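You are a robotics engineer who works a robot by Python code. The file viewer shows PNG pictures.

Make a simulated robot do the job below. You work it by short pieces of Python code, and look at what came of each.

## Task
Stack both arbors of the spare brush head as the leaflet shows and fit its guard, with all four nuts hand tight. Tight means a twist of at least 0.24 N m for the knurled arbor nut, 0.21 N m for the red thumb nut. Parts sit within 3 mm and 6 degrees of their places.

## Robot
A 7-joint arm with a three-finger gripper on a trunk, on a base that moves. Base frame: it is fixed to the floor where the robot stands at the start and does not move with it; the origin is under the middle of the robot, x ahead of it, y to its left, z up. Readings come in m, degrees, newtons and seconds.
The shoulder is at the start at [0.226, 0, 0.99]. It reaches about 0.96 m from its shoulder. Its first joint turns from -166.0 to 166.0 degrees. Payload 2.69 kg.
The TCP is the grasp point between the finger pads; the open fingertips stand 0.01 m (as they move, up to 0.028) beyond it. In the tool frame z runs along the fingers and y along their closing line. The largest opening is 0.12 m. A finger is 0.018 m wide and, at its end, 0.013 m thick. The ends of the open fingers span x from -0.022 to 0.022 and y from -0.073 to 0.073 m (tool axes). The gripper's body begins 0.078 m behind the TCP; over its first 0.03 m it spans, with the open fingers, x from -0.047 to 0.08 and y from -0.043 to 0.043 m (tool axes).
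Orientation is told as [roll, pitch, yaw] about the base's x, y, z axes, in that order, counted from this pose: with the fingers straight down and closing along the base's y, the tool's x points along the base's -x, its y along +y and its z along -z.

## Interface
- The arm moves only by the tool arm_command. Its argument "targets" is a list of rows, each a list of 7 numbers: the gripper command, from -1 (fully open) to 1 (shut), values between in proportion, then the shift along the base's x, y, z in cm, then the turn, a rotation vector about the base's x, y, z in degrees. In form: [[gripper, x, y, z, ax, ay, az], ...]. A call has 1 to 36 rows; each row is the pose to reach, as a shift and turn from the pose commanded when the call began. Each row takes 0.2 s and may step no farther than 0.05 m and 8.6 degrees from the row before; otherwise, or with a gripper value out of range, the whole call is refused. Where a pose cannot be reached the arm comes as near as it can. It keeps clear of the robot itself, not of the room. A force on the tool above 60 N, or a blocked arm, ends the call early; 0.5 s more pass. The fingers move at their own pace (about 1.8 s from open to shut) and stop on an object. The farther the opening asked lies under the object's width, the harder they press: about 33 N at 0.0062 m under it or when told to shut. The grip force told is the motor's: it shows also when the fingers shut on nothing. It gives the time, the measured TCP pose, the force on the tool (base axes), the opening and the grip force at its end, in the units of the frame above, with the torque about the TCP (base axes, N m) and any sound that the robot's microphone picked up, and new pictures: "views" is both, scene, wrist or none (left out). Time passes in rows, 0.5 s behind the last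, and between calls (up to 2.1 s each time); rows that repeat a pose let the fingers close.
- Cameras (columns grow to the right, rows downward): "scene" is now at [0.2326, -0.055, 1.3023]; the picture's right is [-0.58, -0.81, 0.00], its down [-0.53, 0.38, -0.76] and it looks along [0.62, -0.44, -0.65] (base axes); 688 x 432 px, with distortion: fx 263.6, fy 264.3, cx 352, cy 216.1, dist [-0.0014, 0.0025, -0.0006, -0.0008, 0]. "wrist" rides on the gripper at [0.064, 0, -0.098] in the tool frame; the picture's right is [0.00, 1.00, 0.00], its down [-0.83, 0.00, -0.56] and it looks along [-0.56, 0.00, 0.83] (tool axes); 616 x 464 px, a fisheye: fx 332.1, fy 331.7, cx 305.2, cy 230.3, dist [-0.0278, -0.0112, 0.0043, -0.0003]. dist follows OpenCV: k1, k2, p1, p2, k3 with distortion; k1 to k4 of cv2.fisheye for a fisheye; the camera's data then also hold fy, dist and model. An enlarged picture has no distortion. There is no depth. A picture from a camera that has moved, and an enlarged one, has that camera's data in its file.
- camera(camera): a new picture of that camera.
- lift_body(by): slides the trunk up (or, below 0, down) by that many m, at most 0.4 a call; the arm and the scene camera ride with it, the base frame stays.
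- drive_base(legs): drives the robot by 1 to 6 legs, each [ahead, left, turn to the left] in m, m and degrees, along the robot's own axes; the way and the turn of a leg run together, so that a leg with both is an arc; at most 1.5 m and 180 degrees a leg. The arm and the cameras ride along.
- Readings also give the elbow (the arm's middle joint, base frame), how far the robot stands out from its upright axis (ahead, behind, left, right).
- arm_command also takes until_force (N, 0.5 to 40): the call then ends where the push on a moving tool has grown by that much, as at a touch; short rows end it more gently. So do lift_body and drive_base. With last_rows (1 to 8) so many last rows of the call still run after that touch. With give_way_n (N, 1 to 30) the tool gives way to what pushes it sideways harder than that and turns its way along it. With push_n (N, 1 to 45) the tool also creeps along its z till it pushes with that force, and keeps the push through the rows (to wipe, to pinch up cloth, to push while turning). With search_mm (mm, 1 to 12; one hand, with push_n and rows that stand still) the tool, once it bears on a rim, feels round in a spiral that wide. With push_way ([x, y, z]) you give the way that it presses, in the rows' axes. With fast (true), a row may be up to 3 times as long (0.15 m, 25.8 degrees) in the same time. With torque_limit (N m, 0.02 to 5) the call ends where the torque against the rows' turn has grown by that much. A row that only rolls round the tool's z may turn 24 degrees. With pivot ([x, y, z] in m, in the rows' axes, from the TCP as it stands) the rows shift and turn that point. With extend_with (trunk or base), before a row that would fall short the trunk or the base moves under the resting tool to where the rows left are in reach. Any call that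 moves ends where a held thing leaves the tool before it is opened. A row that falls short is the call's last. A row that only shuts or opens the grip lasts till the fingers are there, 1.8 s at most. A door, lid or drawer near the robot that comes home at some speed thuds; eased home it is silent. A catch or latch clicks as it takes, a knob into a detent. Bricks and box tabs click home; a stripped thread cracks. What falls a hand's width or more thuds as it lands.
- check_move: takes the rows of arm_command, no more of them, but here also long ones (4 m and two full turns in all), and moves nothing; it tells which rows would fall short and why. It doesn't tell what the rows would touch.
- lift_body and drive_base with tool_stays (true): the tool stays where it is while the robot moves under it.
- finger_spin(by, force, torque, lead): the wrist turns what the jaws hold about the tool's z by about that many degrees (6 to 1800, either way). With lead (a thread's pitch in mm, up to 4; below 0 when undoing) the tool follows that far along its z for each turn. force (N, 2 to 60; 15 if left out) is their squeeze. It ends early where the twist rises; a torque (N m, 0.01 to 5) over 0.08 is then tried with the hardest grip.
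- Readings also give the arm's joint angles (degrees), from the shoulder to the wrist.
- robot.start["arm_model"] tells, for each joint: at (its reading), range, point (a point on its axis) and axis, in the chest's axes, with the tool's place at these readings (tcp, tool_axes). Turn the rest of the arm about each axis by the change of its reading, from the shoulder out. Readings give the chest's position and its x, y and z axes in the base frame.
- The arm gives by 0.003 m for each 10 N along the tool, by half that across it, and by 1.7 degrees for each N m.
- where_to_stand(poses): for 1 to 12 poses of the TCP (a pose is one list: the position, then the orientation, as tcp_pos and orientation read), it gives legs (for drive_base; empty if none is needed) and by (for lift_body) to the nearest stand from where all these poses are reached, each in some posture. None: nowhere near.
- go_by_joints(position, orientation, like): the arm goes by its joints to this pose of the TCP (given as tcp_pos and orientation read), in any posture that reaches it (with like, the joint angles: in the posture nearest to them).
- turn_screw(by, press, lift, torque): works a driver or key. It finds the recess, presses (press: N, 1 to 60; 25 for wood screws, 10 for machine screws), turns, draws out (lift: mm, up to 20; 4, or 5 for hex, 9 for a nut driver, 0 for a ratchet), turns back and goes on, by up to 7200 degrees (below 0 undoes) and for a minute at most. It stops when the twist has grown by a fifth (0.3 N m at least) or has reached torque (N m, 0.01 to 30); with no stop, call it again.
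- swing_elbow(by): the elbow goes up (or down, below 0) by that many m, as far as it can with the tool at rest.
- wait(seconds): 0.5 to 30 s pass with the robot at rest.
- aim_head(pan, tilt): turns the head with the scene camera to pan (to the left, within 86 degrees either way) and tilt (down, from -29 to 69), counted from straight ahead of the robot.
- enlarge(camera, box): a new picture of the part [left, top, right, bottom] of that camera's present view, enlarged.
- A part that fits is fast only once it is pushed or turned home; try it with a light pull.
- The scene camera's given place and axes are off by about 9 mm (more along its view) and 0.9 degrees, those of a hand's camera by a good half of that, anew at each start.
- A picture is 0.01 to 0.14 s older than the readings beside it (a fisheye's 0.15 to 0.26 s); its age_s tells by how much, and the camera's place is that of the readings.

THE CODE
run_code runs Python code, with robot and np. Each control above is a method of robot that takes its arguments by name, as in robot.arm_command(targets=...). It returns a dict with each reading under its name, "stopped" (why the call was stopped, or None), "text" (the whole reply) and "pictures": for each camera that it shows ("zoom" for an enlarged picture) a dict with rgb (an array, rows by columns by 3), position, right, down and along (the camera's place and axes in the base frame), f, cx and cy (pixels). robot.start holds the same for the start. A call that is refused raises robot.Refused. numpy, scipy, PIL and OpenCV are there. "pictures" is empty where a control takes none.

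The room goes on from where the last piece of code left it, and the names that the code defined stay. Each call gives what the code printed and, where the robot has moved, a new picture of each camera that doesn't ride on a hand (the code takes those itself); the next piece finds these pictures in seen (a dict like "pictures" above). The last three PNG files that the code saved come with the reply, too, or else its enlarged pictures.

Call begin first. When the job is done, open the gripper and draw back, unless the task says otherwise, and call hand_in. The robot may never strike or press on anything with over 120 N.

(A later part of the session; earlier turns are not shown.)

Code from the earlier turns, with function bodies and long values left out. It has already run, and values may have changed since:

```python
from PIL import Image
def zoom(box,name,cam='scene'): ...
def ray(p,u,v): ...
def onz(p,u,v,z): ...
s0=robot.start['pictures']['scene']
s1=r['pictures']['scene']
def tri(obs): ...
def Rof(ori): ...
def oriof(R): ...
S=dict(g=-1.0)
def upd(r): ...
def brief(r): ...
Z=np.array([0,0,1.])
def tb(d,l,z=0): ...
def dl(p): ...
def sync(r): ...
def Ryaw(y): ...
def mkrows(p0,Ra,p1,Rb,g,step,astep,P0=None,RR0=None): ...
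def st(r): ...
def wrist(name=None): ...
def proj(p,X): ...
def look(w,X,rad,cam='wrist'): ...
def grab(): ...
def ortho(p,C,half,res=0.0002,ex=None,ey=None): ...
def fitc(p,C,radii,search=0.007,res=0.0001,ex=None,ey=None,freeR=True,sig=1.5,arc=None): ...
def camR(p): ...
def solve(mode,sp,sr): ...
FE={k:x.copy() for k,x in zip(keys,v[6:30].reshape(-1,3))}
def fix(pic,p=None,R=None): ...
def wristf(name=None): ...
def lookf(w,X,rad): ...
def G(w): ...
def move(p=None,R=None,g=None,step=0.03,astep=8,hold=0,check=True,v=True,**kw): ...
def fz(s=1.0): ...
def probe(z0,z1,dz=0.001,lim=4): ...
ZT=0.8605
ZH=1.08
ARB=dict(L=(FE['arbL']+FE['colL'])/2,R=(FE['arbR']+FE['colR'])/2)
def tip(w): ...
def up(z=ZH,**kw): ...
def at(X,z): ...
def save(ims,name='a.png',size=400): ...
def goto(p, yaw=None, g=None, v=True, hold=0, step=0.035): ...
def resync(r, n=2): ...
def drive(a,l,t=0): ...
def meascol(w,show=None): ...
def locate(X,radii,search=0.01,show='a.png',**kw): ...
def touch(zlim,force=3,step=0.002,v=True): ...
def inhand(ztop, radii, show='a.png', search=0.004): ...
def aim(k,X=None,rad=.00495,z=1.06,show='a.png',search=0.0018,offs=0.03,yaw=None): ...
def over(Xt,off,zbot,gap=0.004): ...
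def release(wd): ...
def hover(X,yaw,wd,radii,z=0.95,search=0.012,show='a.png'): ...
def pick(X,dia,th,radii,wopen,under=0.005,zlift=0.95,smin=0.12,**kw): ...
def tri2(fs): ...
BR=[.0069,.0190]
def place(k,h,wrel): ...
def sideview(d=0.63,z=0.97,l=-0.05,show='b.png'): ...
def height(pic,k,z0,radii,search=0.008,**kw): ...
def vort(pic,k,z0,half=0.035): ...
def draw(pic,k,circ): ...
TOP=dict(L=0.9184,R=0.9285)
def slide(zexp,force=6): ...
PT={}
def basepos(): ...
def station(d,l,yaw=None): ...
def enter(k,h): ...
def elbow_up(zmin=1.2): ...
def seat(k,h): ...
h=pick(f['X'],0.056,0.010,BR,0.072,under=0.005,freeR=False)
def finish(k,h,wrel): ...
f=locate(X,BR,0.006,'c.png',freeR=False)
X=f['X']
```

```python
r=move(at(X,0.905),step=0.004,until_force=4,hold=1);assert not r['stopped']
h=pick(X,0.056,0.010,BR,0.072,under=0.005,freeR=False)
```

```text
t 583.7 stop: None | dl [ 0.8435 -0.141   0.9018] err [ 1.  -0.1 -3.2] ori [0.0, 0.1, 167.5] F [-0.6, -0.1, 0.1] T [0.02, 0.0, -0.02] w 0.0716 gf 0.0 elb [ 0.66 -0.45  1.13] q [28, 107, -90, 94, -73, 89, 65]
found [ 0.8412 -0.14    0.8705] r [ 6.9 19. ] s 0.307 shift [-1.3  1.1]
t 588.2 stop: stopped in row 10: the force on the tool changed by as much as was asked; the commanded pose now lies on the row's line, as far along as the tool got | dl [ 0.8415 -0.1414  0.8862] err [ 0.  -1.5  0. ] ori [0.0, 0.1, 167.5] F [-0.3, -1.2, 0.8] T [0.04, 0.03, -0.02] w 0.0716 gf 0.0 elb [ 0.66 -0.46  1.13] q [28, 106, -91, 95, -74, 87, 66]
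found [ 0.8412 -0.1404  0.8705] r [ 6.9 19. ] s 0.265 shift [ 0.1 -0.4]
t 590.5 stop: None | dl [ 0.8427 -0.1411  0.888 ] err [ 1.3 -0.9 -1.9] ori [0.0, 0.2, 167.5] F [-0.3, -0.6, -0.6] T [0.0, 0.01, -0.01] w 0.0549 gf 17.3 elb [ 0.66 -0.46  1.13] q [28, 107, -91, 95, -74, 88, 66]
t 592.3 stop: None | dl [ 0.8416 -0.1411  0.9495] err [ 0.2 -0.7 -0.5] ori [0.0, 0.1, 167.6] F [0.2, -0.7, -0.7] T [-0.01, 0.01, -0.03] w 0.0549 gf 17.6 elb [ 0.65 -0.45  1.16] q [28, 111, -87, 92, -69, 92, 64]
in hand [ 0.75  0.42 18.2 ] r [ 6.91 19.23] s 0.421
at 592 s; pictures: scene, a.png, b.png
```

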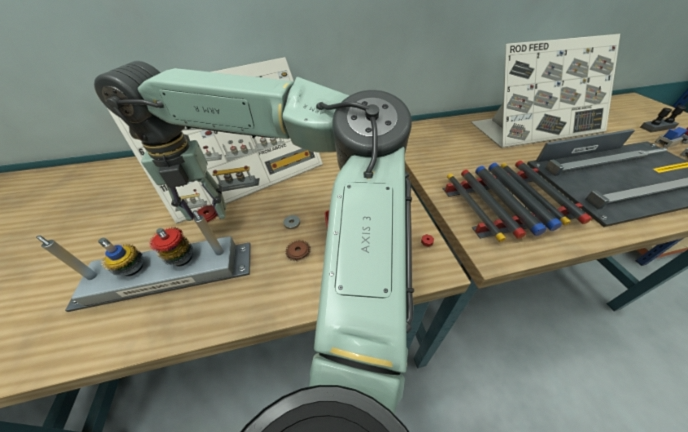

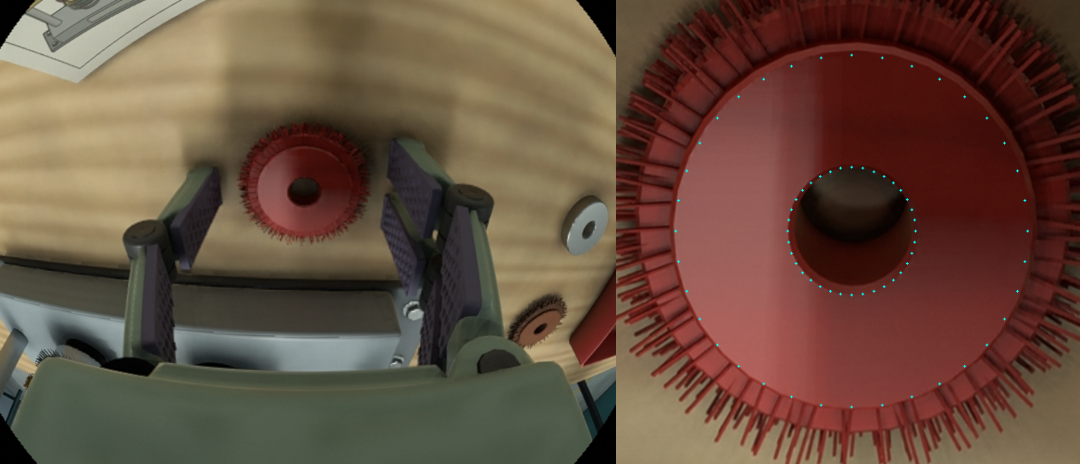

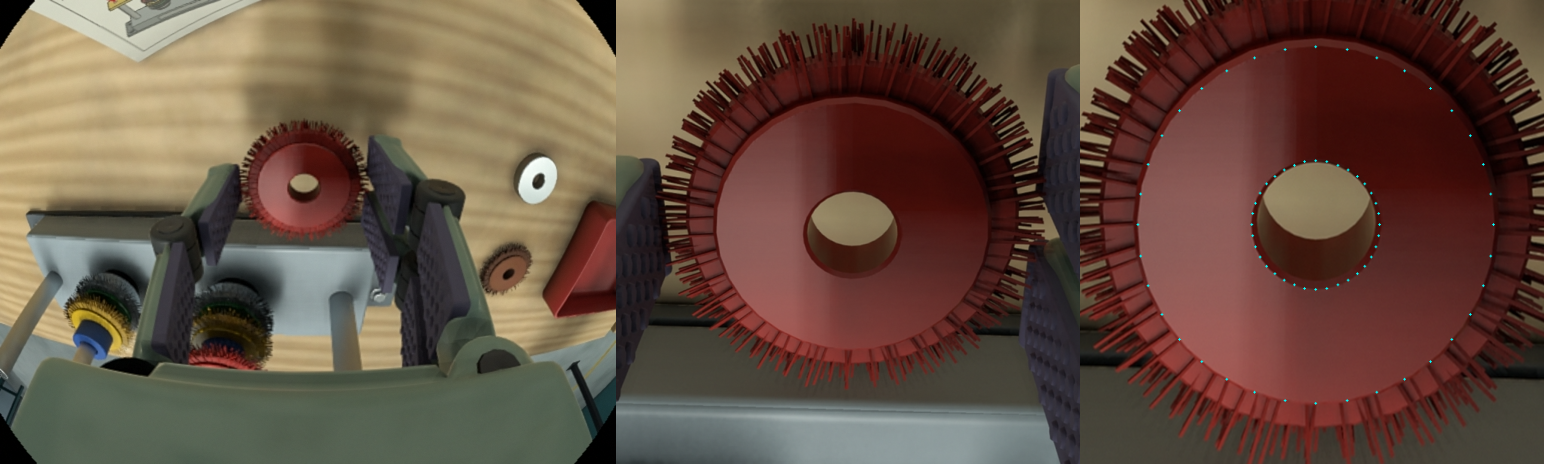

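```python
def ease():
    Fm,_=fz(1.0);d=np.array([Fm[0],Fm[1],0])
    print(' side F',Fm)
    if np.linalg.norm(d)>1.0: move(S['p']+d*0.00016,v=False)
def place(k,h,wrel):
    d=enter(k,h)
    assert d>0.004,'did not enter'
    ease()
    finish(k,h,wrel);wristf('c.png')
place('L',h,0.070)
```

```text
t 597.1 stop: None | dl [ 0.7487 -0.0381  1.0586] err [-0.4 -1.6 -1.4] ori [-0.3, -0.1, -104.6] F [0.2, 0.1, 0.1] T [0.0, 0.01, -0.02] w 0.0549 gf 17.5 elb [ 0.67 -0.37  1.17] q [14, 112, -71, 89, -67, 108, -6]
tip [ 0.7492 -0.0051  0.9896] shift [-0.5  1.3] s 0.405
in hand [ 0.71  0.6  18.2 ] r [ 6.75 19.28] s 0.256
entered mm 12.0 [0.2, 0.8, -0.1]
 side F [-0.2 -0.5  0.3]
 stop at 0.9866 [-0.5, -0.6, 0.6]
seat z 0.9866 expected 0.9886
measured z 0.9866 [-0.5, -0.6, 0.6]
in hand [ 0.77  0.65 18.2 ] r [ 6.75 19.31] s 0.3
seat err mm -2.0
t 608.2 stop: None | dl [ 0.7492 -0.0073  1.0811] err [ 0.2 -1.3  1.1] ori [0.0, 0.0, -104.1] F [-0.7, -0.5, -1.0] T [0.0, 0.01, -0.01] w 0.07 gf 0.0 elb [ 0.67 -0.33  1.18] q [8, 114, -72, 82, -67, 110, -7]
TOP {'L': 0.9704, 'R': 0.9704}
at 608 s; pictures: scene, a.png, b.png, c.png
```

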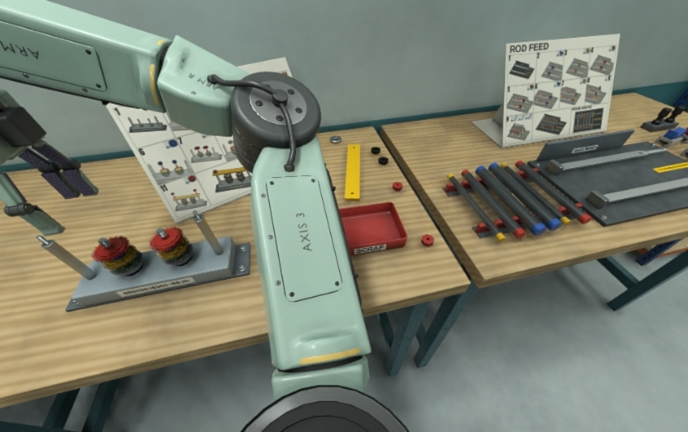

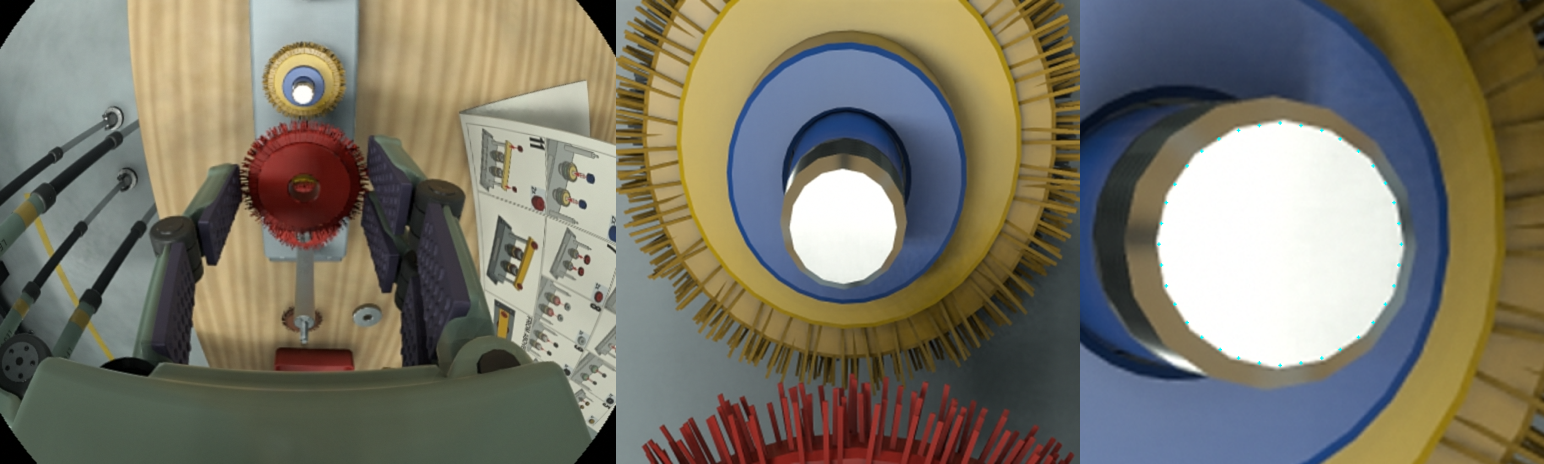

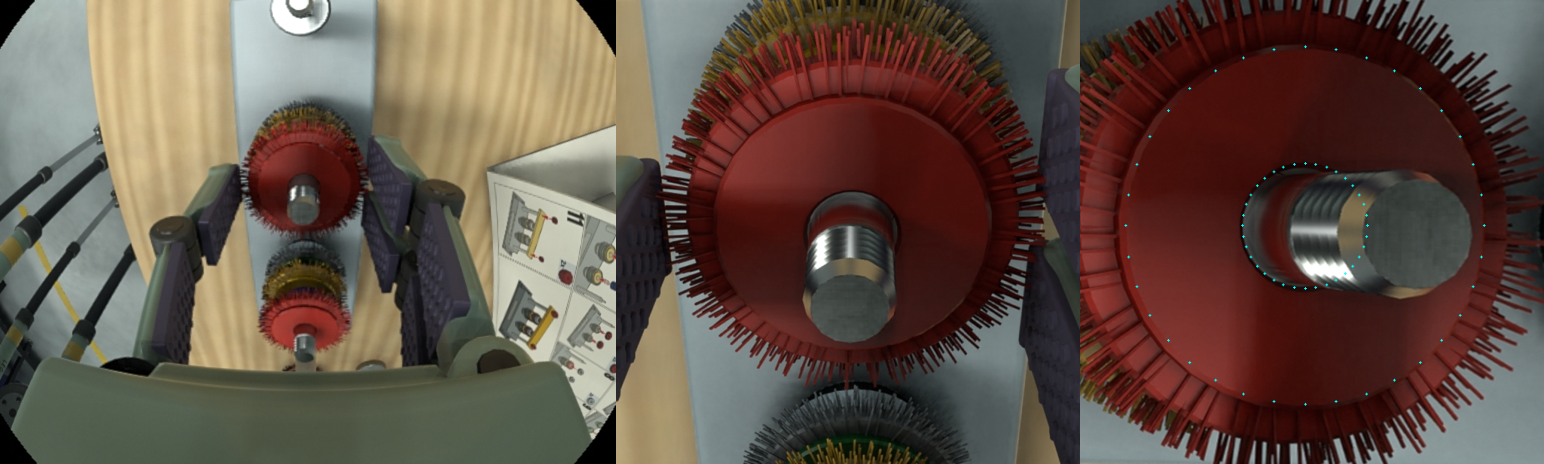

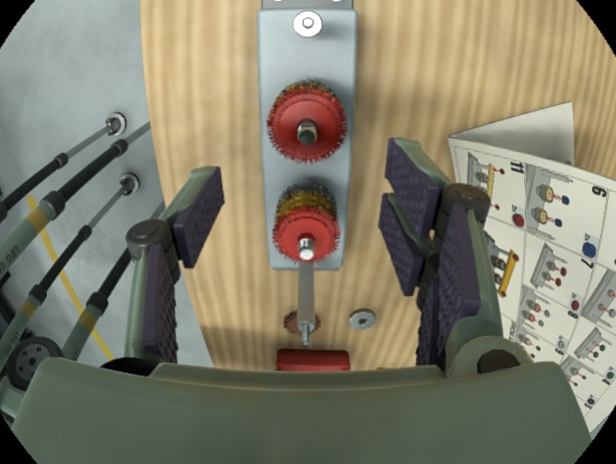

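```python
WA=[.0069,.0194]
f=hover(PT['wM'],-91.7,0.056,WA,z=0.95,search=0.012,show='c.png')
h=pick(f['X'],0.04,0.0093,WA,0.056,under=0.005)
```

```text
t 612.0 stop: None | dl [ 0.826  -0.3221  0.9503] err [ 0.3 -1.1  0.3] ori [-0.2, 0.0, -104.1] F [-0.8, 0.5, 0.2] T [-0.02, -0.01, 0.01] w 0.056 gf 0.0 elb [ 0.58 -0.58  1.12] q [53, 104, -78, 102, -74, 99, -37]
found [ 0.8243 -0.315   0.8698] r [ 6.94 19.36] s 0.529 shift [-1.3  6. ]
found [ 0.824  -0.3145  0.8698] r [ 6.94 19.37] s 0.523 shift [-0.3  0.5]
t 616.5 stop: stopped in row 10: the force on the tool changed by as much as was asked; the commanded pose now lies on the row's line, as far along as the tool got | dl [ 0.8243 -0.3149  0.8886] err [ 0.2 -0.4  0. ] ori [-0.1, -0.1, -104.1] F [-0.3, -0.2, 0.2] T [0.02, 0.01, -0.01] w 0.056 gf 0.2 elb [ 0.59 -0.58  1.09] q [53, 100, -83, 106, -79, 94, -35]
found [ 0.8239 -0.3161  0.8698] r [ 6.98 19.53] s 0.565 shift [-0.1 -1.6]
t 618.7 stop: None | dl [ 0.8234 -0.3164  0.889 ] err [-0.6 -0.2 -1.2] ori [-0.1, 0.0, -104.1] F [0.3, 0.7, 1.2] T [0.01, 0.01, -0.01] w 0.0387 gf 16.0 elb [ 0.58 -0.58  1.09] q [53, 100, -83, 106, -79, 94, -35]
t 620.5 stop: None | dl [ 0.8233 -0.3176  0.9474] err [-0.9 -1.3 -2.6] ori [-0.1, 0.0, -104.1] F [-0.2, -0.6, -0.9] T [-0.04, 0.01, 0.02] w 0.0387 gf 16.8 elb [ 0.58 -0.57  1.12] q [52, 104, -78, 102, -74, 98, -36]
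in hand [ 0.53 -0.05 19.7 ] r [ 6.99 19.48] s 0.634
at 621 s; pictures: scene, c.png, a.png, b.png
```

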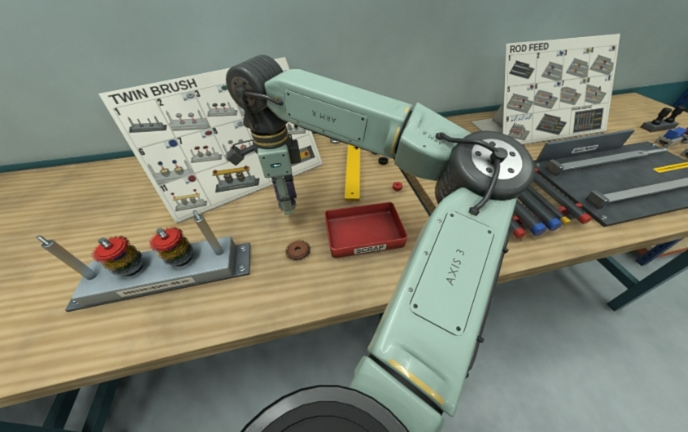

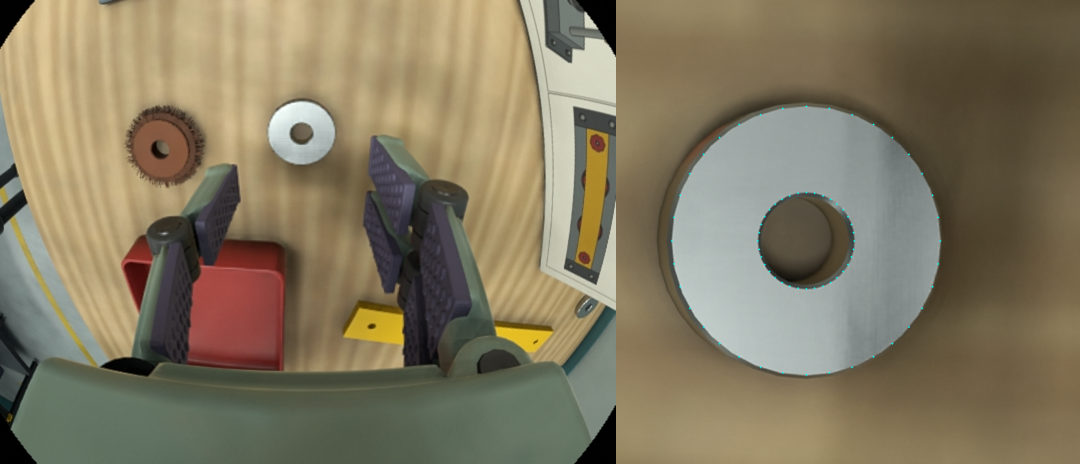

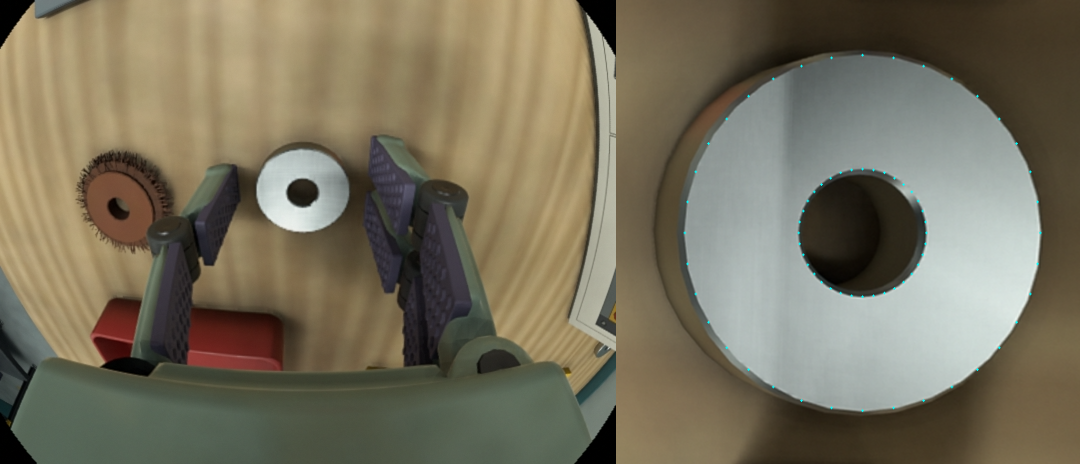

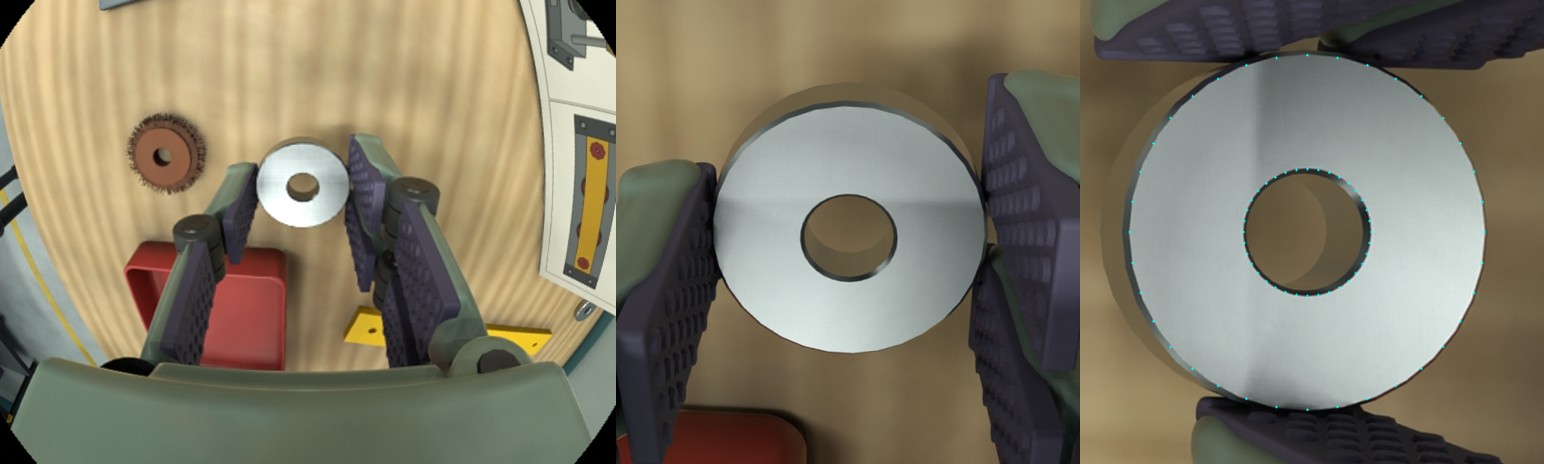

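```python
place('L',h,0.054)
```

```text
t 624.8 stop: None | dl [ 0.749  -0.0377  1.0585] err [-0.1 -1.3 -1.5] ori [-0.1, 0.1, -104.1] F [0.2, 0.9, -0.5] T [0.01, -0.02, 0.01] w 0.0387 gf 15.7 elb [ 0.66 -0.37  1.2 ] q [16, 117, -76, 89, -62, 103, -9]
tip [ 0.7497 -0.0055  0.9896] shift [-0.04  0.87] s 0.461
in hand [ 0.5  -0.06 19.7 ] r [ 7.   19.49] s 0.345
entered mm 12.0 [-0.4, 0.2, 0.2]
 side F [1.  0.1 0.3]
 stop at 0.9967 [0.5, -0.1, -0.2]
seat z 0.9967 expected 0.9994
measured z 0.9967 [0.5, -0.1, -0.2]
in hand [ 0.57  0.23 19.7 ] r [ 6.88 19.71] s 0.237
seat err mm -2.7
Traceback (most recent call last):
  File "code71", line 1, in <module>
    place('L',h,0.054)
    ~~~~~^^^^^^^^^^^^^
  File "code69", line 9, in place
    finish(k,h,wrel);wristf('c.png')
    ~~~~~~^^^^^^^^^^
  File "code66", line 3, in finish
    assert abs(err)<0.0022,'not seated'
           ^^^^^^^^^^^^^^^
AssertionError: not seated
at 633 s; pictures: scene, a.png, b.png
```

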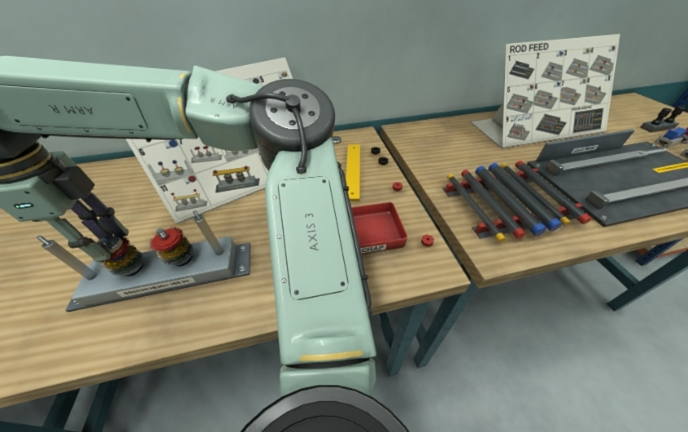

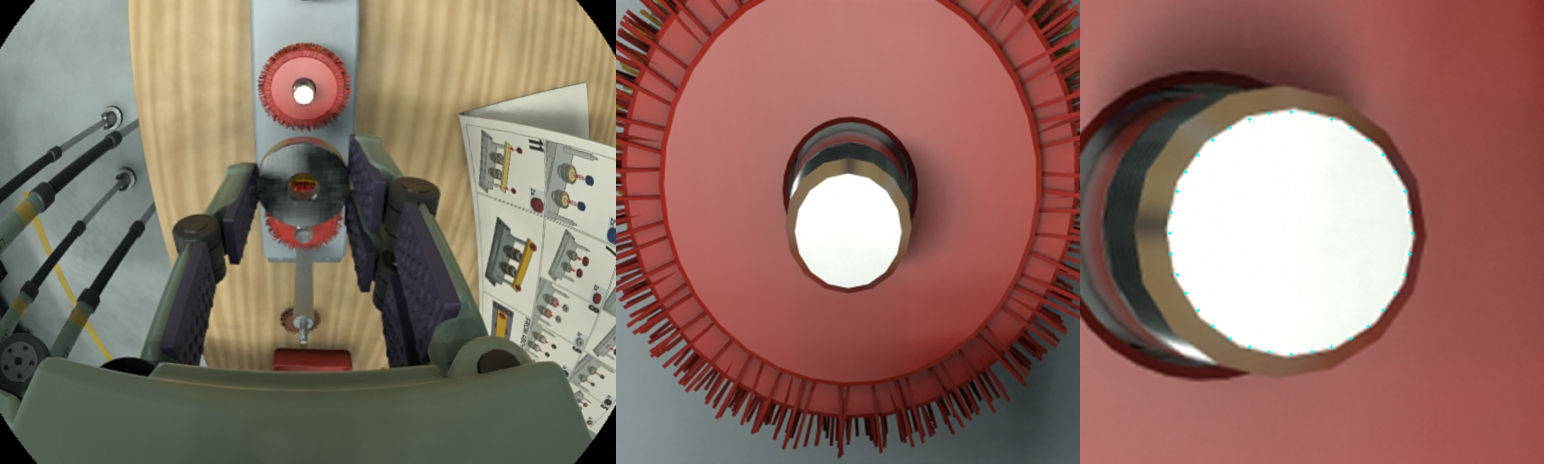

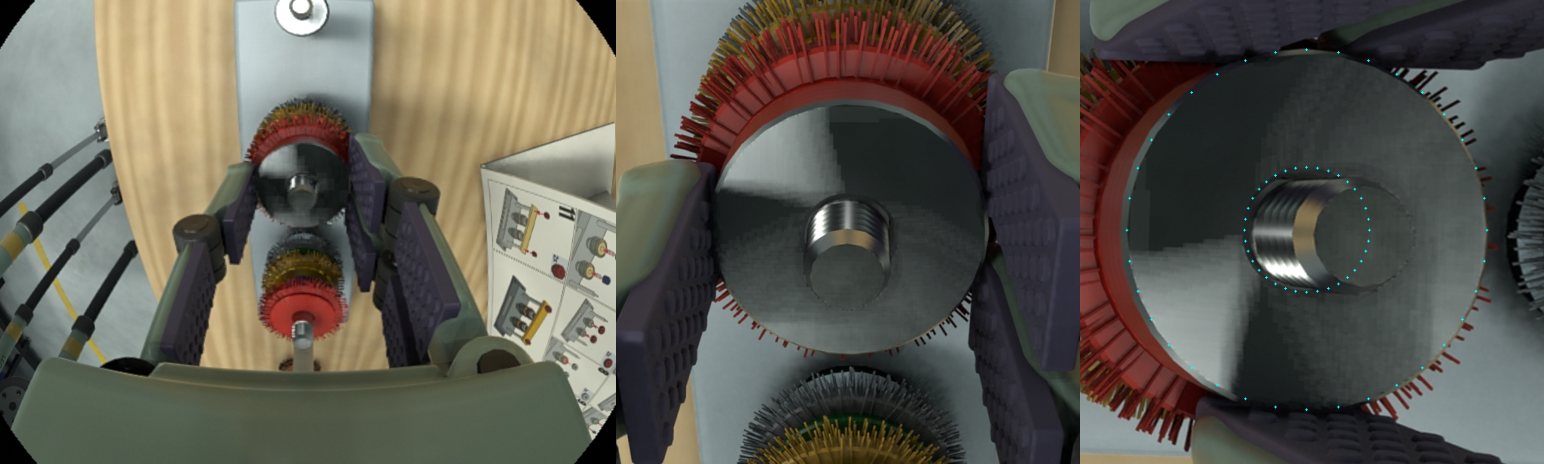

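```python
release(0.054);TOP['L']=0.9787
print(dl(onz(s0,434,335,0)),dl(onz(s0,457,326,0)),dl(onz(s1,440,320,0)),dl(onz(s1,463,311,0)))
station(0.31,-0.42,-270)
goto(tb(0.95,-0.52,1.04),-290,g=G(0.056))
goto(tb(1.10,-0.54,0.98),-300,hold=2)
f=locate(PT['wFar'],WA,0.012,'c.png')
```

```text
t 636.1 stop: None | dl [ 0.7498 -0.0071  1.0789] err [-0.3 -0.9 -1.1] ori [-0.1, 0.1, -104.1] F [-0.2, -1.3, -0.7] T [0.02, 0.01, 0.01] w 0.0545 gf 0.1 elb [ 0.66 -0.34  1.21] q [10, 119, -77, 82, -62, 105, -9]
[ 0.6416 -0.6189  0.    ] [ 0.6337 -0.7554  0.    ] [ 0.6407 -0.6157  0.    ] [ 0.6345 -0.744   0.    ]
drive stop: None base (array([ 0.3135, -0.4189]), -12.8) tcp [ 0.824  -0.4215  1.0809] [-0.1286  0.0429 77.4   ] w 0.0545
t 649.7 stop: None | dl [ 0.9485 -0.5211  1.0391] err [-1.7 -0.8 -0.9] ori [0.0, 0.1, 57.4] F [-0.3, 1.1, 0.2] T [0.0, -0.02, -0.01] w 0.056 gf 0.0 elb [ 0.66 -0.72  1.19] q [74, 115, -69, 106, -60, 101, 150]
t 651.5 stop: None | dl [ 1.1001 -0.5399  0.9795] err [ 0.1  0.1 -0.5] ori [0.1, -0.1, 47.6] F [0.0, 0.4, -1.1] T [0.01, -0.01, -0.01] w 0.056 gf 0.0 elb [ 0.77 -0.67  1.15] q [53, 110, -86, 78, -70, 98, 146]
found [ 1.1743 -0.508   0.8698] r [ 6.99 19.38] s 0.232 shift [4.1 2.8]
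at 652 s; pictures: scene, c.png
```

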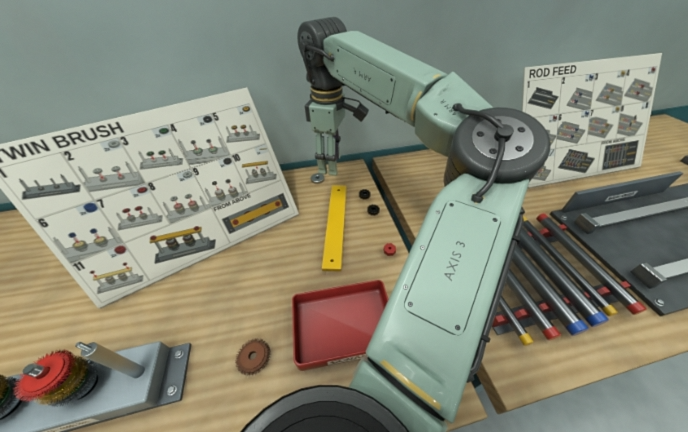

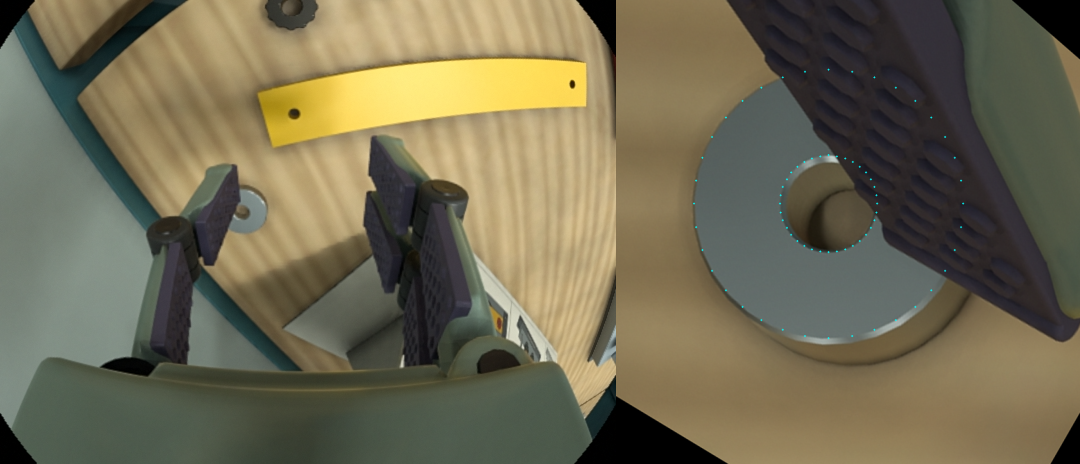

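```python
X=f['X'];r=move(at(X,0.945),step=0.005,until_force=5,hold=1);assert not r['stopped']
f=locate(X,WA,0.006,'c.png')
h=pick(f['X'],0.04,0.0093,WA,0.056,under=0.005)
```

```text
t 655.7 stop: None | dl [ 1.1737 -0.5089  0.9459] err [-0.8 -0.7  0.9] ori [0.1, -0.1, 47.6] F [-0.5, 0.0, -0.9] T [0.03, 0.03, -0.01] w 0.056 gf 0.0 elb [ 0.83 -0.61  1.13] q [39, 107, -92, 60, -74, 97, 142]
found [ 1.174  -0.508   0.8698] r [ 6.94 19.28] s 0.319 shift [-0.2  0. ]
found [ 1.1738 -0.5072  0.8698] r [ 6.96 19.33] s 0.329 shift [-0.3  0.8]
t 660.7 stop: stopped in row 10: the force on the tool changed by as much as was asked; the commanded pose now lies on the row's line, as far along as the tool got | dl [ 1.1754 -0.5076  0.8876] err [ 1.6 -0.7  0. ] ori [0.1, -0.1, 47.6] F [0.8, -0.1, 0.3] T [0.03, 0.03, -0.04] w 0.056 gf 0.3 elb [ 0.83 -0.62  1.1 ] q [40, 103, -94, 64, -77, 92, 143]
found [ 1.1737 -0.5069  0.8698] r [ 6.96 19.36] s 0.346 shift [-0.   0.3]
t 663.1 stop: None | dl [ 1.1743 -0.5077  0.8902] err [ 0.4 -0.8  1. ] ori [0.1, -0.1, 47.6] F [-0.2, 0.4, 0.3] T [-0.03, -0.02, 0.01] w 0.0386 gf 16.2 elb [ 0.83 -0.62  1.1 ] q [40, 103, -94, 64, -77, 92, 143]
t 664.9 stop: None | dl [ 1.1734 -0.5079  0.9508] err [-0.5 -0.8  0.8] ori [0.1, -0.1, 47.6] F [-0.5, -0.1, -1.1] T [-0.01, -0.01, 0.03] w 0.0386 gf 15.7 elb [ 0.83 -0.6   1.13] q [39, 107, -92, 60, -74, 97, 142]
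in hand [-0.18 -0.12 19.7 ] r [ 6.83 19.4 ] s 0.396
at 665 s; pictures: scene, c.png, a.png, b.png
```

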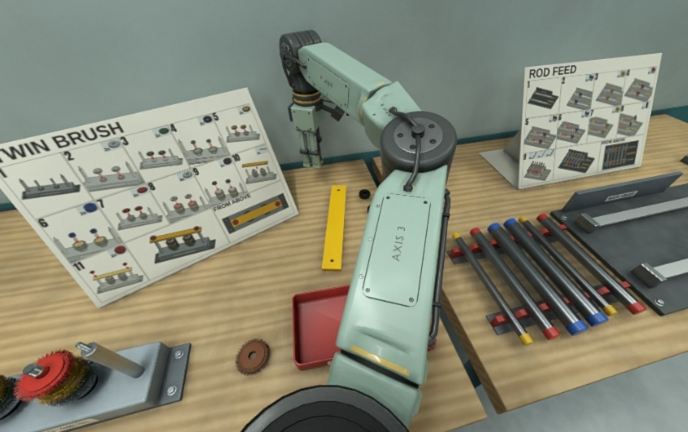

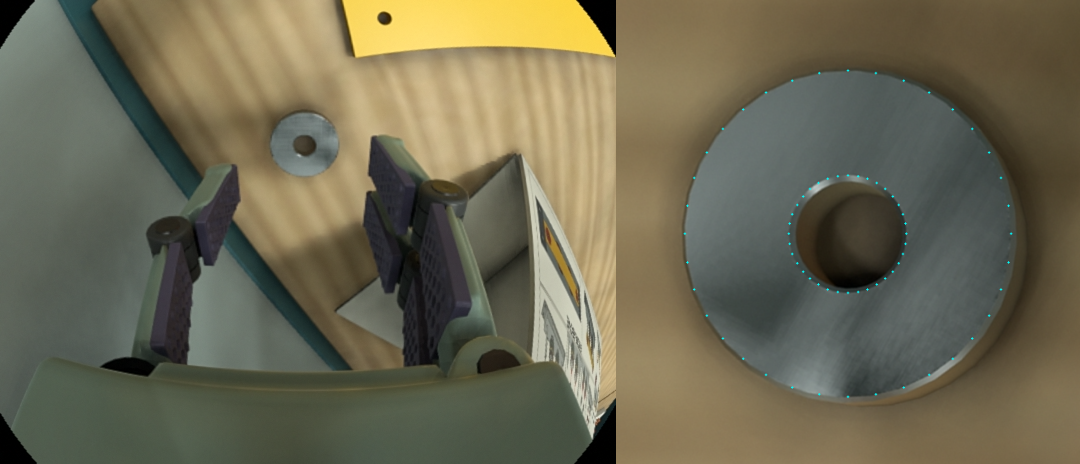

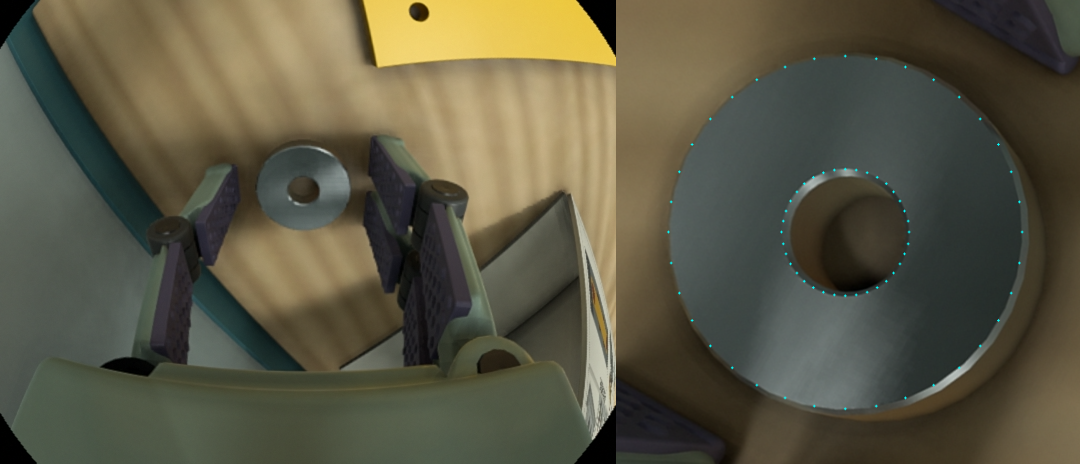

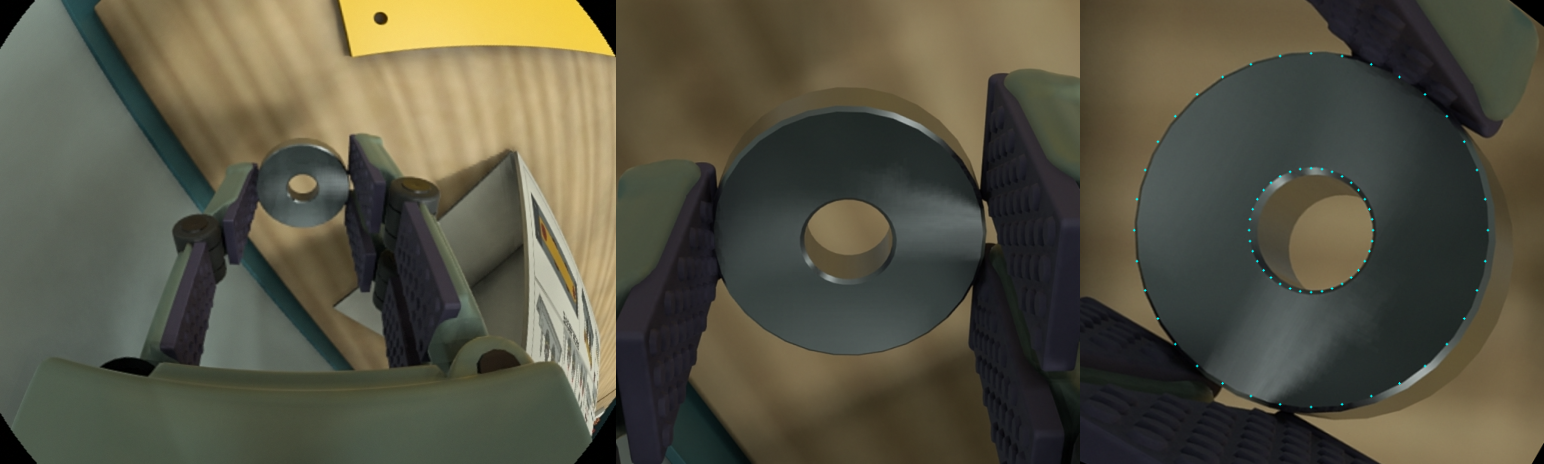

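```python
goto(tb(1.08,-0.55,0.98),v=False);goto(tb(0.90,-0.50,1.06),-200,v=False);up(v=False)
TOP['R']=0.9694
place('R',h,0.054)
```

```text
t 673.6 stop: None | dl [ 0.7458 -0.1255  1.0604] err [-0.2  0.3  0.4] ori [0.0, 0.4, -104.4] F [0.2, 0.6, -0.8] T [0.01, -0.02, 0.0] w 0.0386 gf 15.8 elb [ 0.85 -0.46  1.21] q [13, 117, -62, 115, -53, 101, 24]
tip [ 0.7471 -0.0968  0.9896] shift [ 0.09 -0.95] s 0.466
in hand [ 0.04 -0.12 19.7 ] r [ 6.94 19.29] s 0.521
entered mm 12.0 [-0.2, 0.0, -1.1]
 side F [ 0.2  0.  -1. ]
 stop at 1.0062 [-0.3, 0.0, -0.4]
 stop at 1.0062 [0.9, 0.2, 0.2]
seat z 1.0062 expected 0.9984
measured z 1.0062 [0.9, 0.2, 0.2]
in hand [-0.02 -0.11 19.7 ] r [ 6.96 19.3 ] s 0.486
seat err mm 7.8
Traceback (most recent call last):
  File "code74", line 3, in <module>
    place('R',h,0.054)
    ~~~~~^^^^^^^^^^^^^
  File "code69", line 9, in place
    finish(k,h,wrel);wristf('c.png')
    ~~~~~~^^^^^^^^^^
  File "code66", line 3, in finish
    assert abs(err)<0.0022,'not seated'
           ^^^^^^^^^^^^^^^
AssertionError: not seated
at 681 s; pictures: scene, a.png, b.png
```

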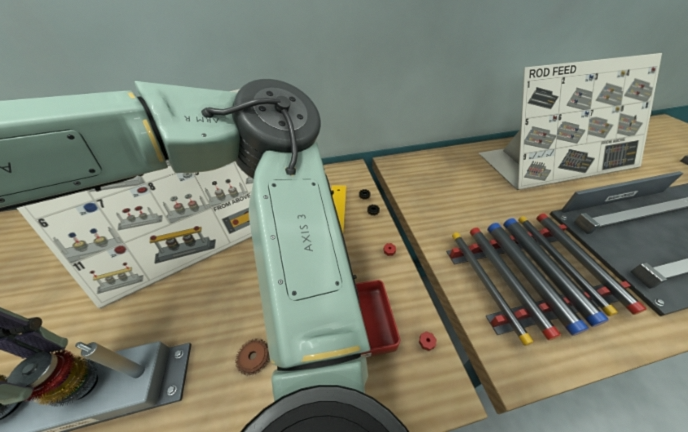

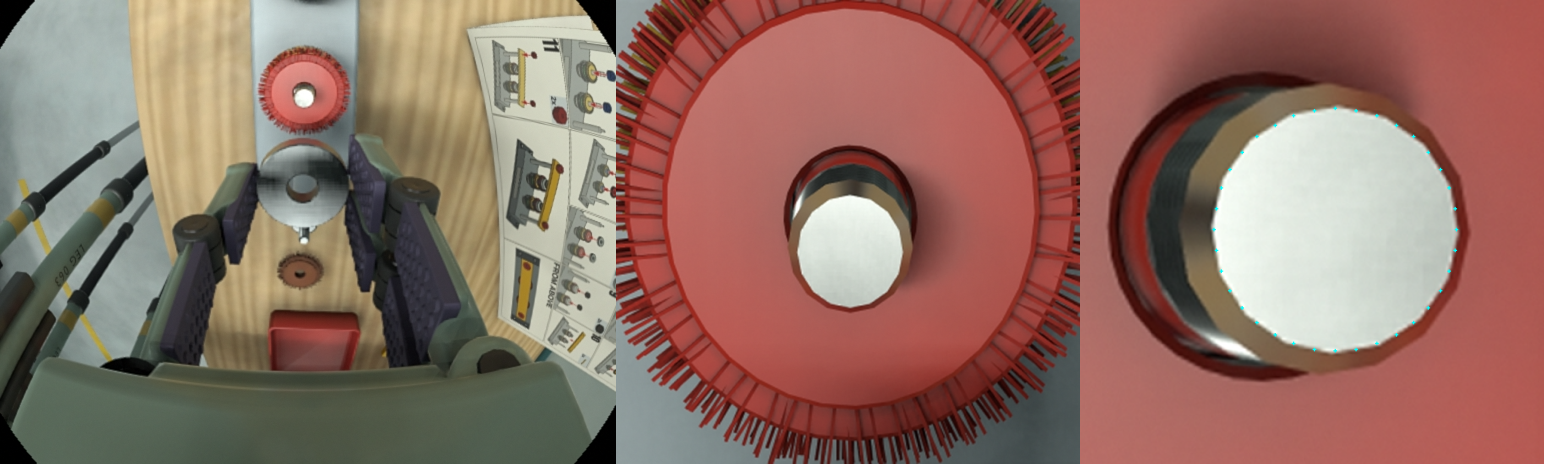

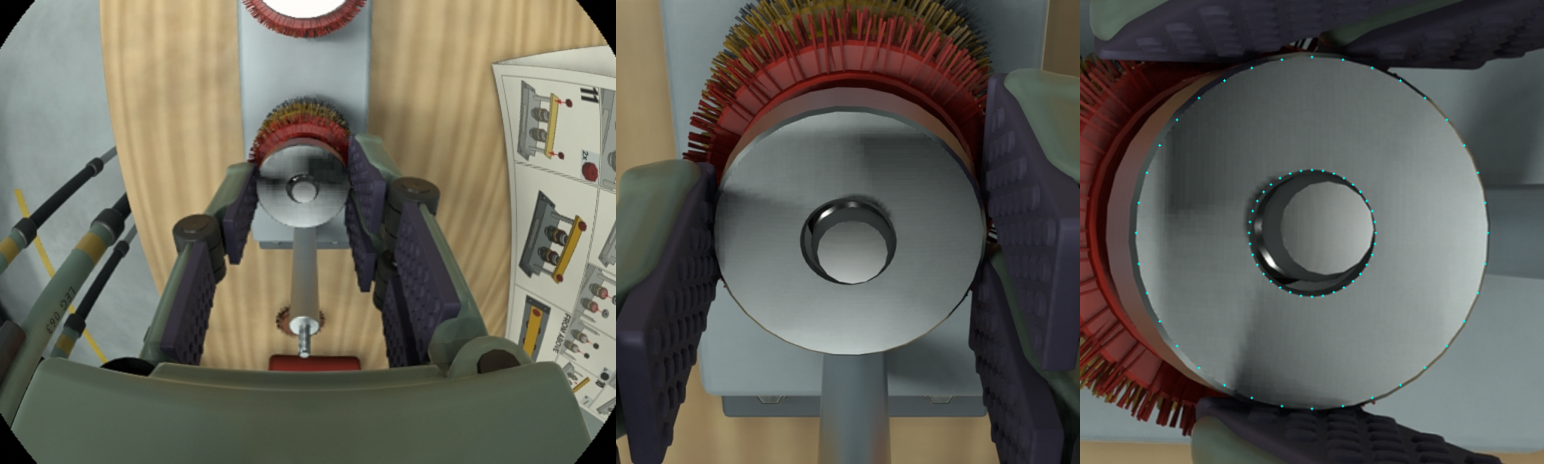

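```python
def recentre(k,h):
    w=wristf();zt=S['r']['tcp_pos'][2]-ARB[k][2]
    C=S['p']+S['R']@np.array([h['off'][0],h['off'][1],zt]);z=lookf(w,C,0.016);f=fitc(z,C,[.00495],search=0.0012,res=0.00005,sig=2.5,freeR=False)
    d=f['X']-C;print('tip offset (tool)',S['R'].T@d*1000,f['s']);save([f['vis']],'c.png');return d
d=recentre('R',h)
move(S['p']+d*[1,1,0]+[0,0,0.001],hold=2)
r=touch(1.001,force=7,step=0.001)
```

```text
tip offset (tool) [0.0794 0.6457 0.    ] 0.42435584836532075
t 681.5 stop: None | dl [ 0.7473 -0.0961  1.0071] err [-0.5  0.4 -0.1] ori [0.0, 0.3, -104.4] F [-0.1, 0.1, -1.6] T [-0.01, 0.0, 0.02] w 0.0386 gf 16.0 elb [ 0.87 -0.43  1.17] q [7, 112, -68, 116, -60, 98, 27]
t 683.2 stop: None | dl [ 0.7477 -0.096   1.0008] err [-0.1  0.4 -0.2] ori [0.0, 0.4, -104.4] F [-0.3, 0.5, -0.4] T [0.02, 0.02, 0.02] w 0.0386 gf 16.6 elb [ 0.87 -0.43  1.17] q [8, 112, -69, 117, -61, 97, 27]
at 683 s; pictures: scene, c.png
```

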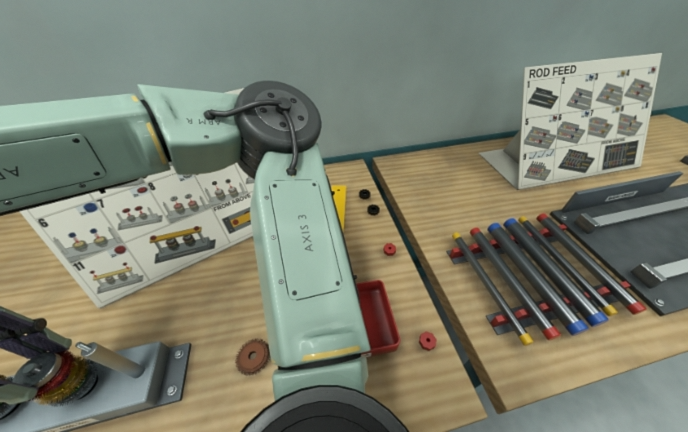

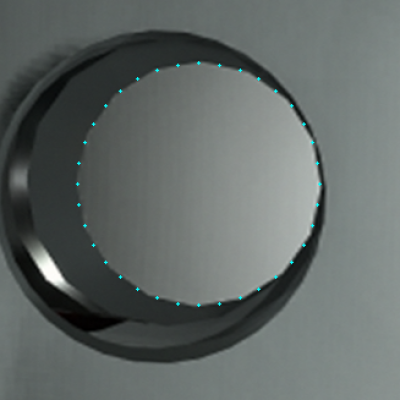

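```python
finish('R',h,0.054)
goto(tb(0.75,-0.28,ZH),-180,v=False)
# look from behind-right and from the front
move(None,g=-1,v=False)
goto(tb(0.86,-0.06,ZH),-180,v=False);up(1.03,hold=2)
w=wristf('a.png')
o=[lookf(w,at(ARB[k],0.95),0.05) for k in 'LR']
Image.fromarray(np.hstack([x['rgb'][::-1,::-1] for x in o[::-1]])).save('b.png')
```

```text
stop at 0.9988 [-0.5, -0.1, -0.3]
seat z 0.9988 expected 0.9984
measured z 0.9988 [-0.5, -0.1, -0.3]
in hand [ 0.01 -0.12 19.7 ] r [ 6.93 19.32] s 0.407
seat err mm 0.4
t 687.3 stop: None | dl [ 0.7472 -0.0973  1.0802] err [-0.8 -0.8  0.2] ori [0.0, 0.4, -104.4] F [-0.7, -0.5, -0.1] T [0.0, 0.0, 0.03] w 0.0541 gf 0.2 elb [ 0.85 -0.42  1.21] q [7, 117, -62, 108, -54, 104, 24]
TOP {'L': 0.9787, 'R': 0.9787}
t 694.4 stop: None | dl [ 0.8591 -0.0607  1.0301] err [-1.  -0.5  0.1] ori [-0.1, 0.1, 167.2] F [-0.3, 0.2, 0.3] T [0.02, 0.03, 0.01] w 0.1201 gf 0.1 elb [ 0.87 -0.41  1.19] q [5, 115, -76, 95, -64, 100, 96]
at 694 s; pictures: scene, a.png, b.png
```

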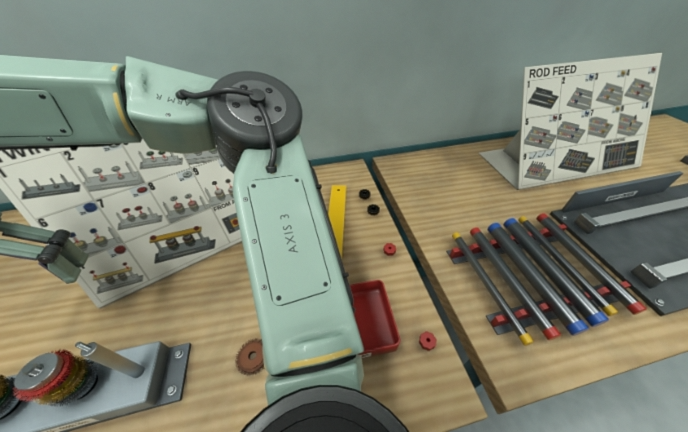

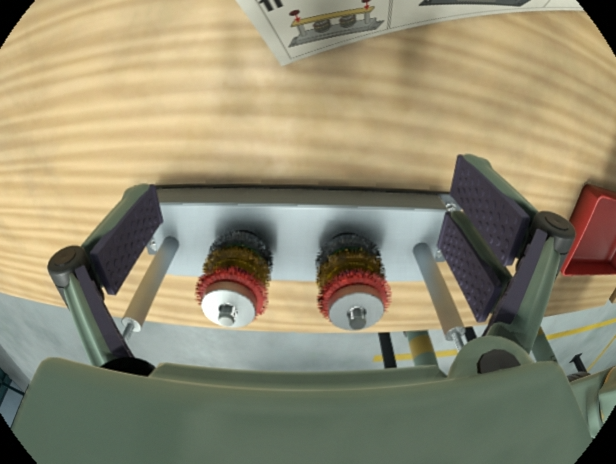

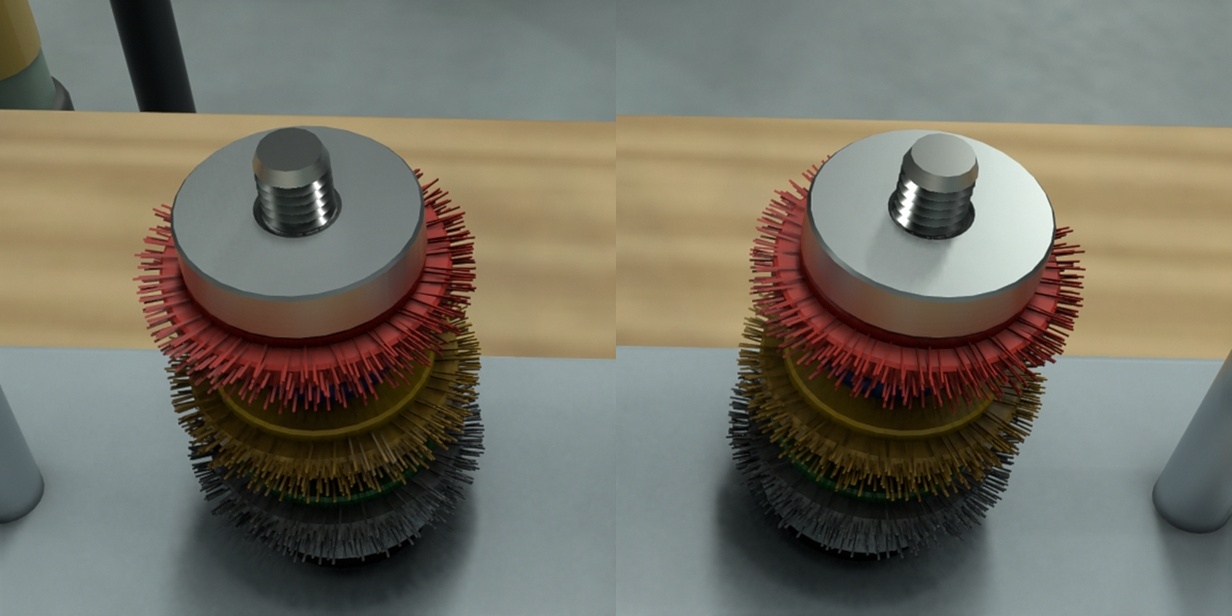

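```python
ims=[]
for k in 'LR':
    C=at(ARB[k],0.984);zz=lookf(w,C,0.012)
    u=(C-w['position'])*[1,1,0];u/=np.linalg.norm(u);ey=np.cross(Z,u)
    ims.append(ortho(zz,C-u*0.0055,0.012,0.00004,ex=Z,ey=ey))
Image.fromarray(np.hstack(ims)).save('a.png')
for k in 'LR': height(lookf(w,at(ARB[k],0.978),0.03),k,0.9787,[.0069,.0194],search=0.004)
```

```text
L z 0.9785 lateral 0.31 r [ 6.98 19.48] s 0.46
R z 0.9779 lateral 1.49 r [ 6.98 19.49] s 0.374
at 694 s; pictures: a.png
```

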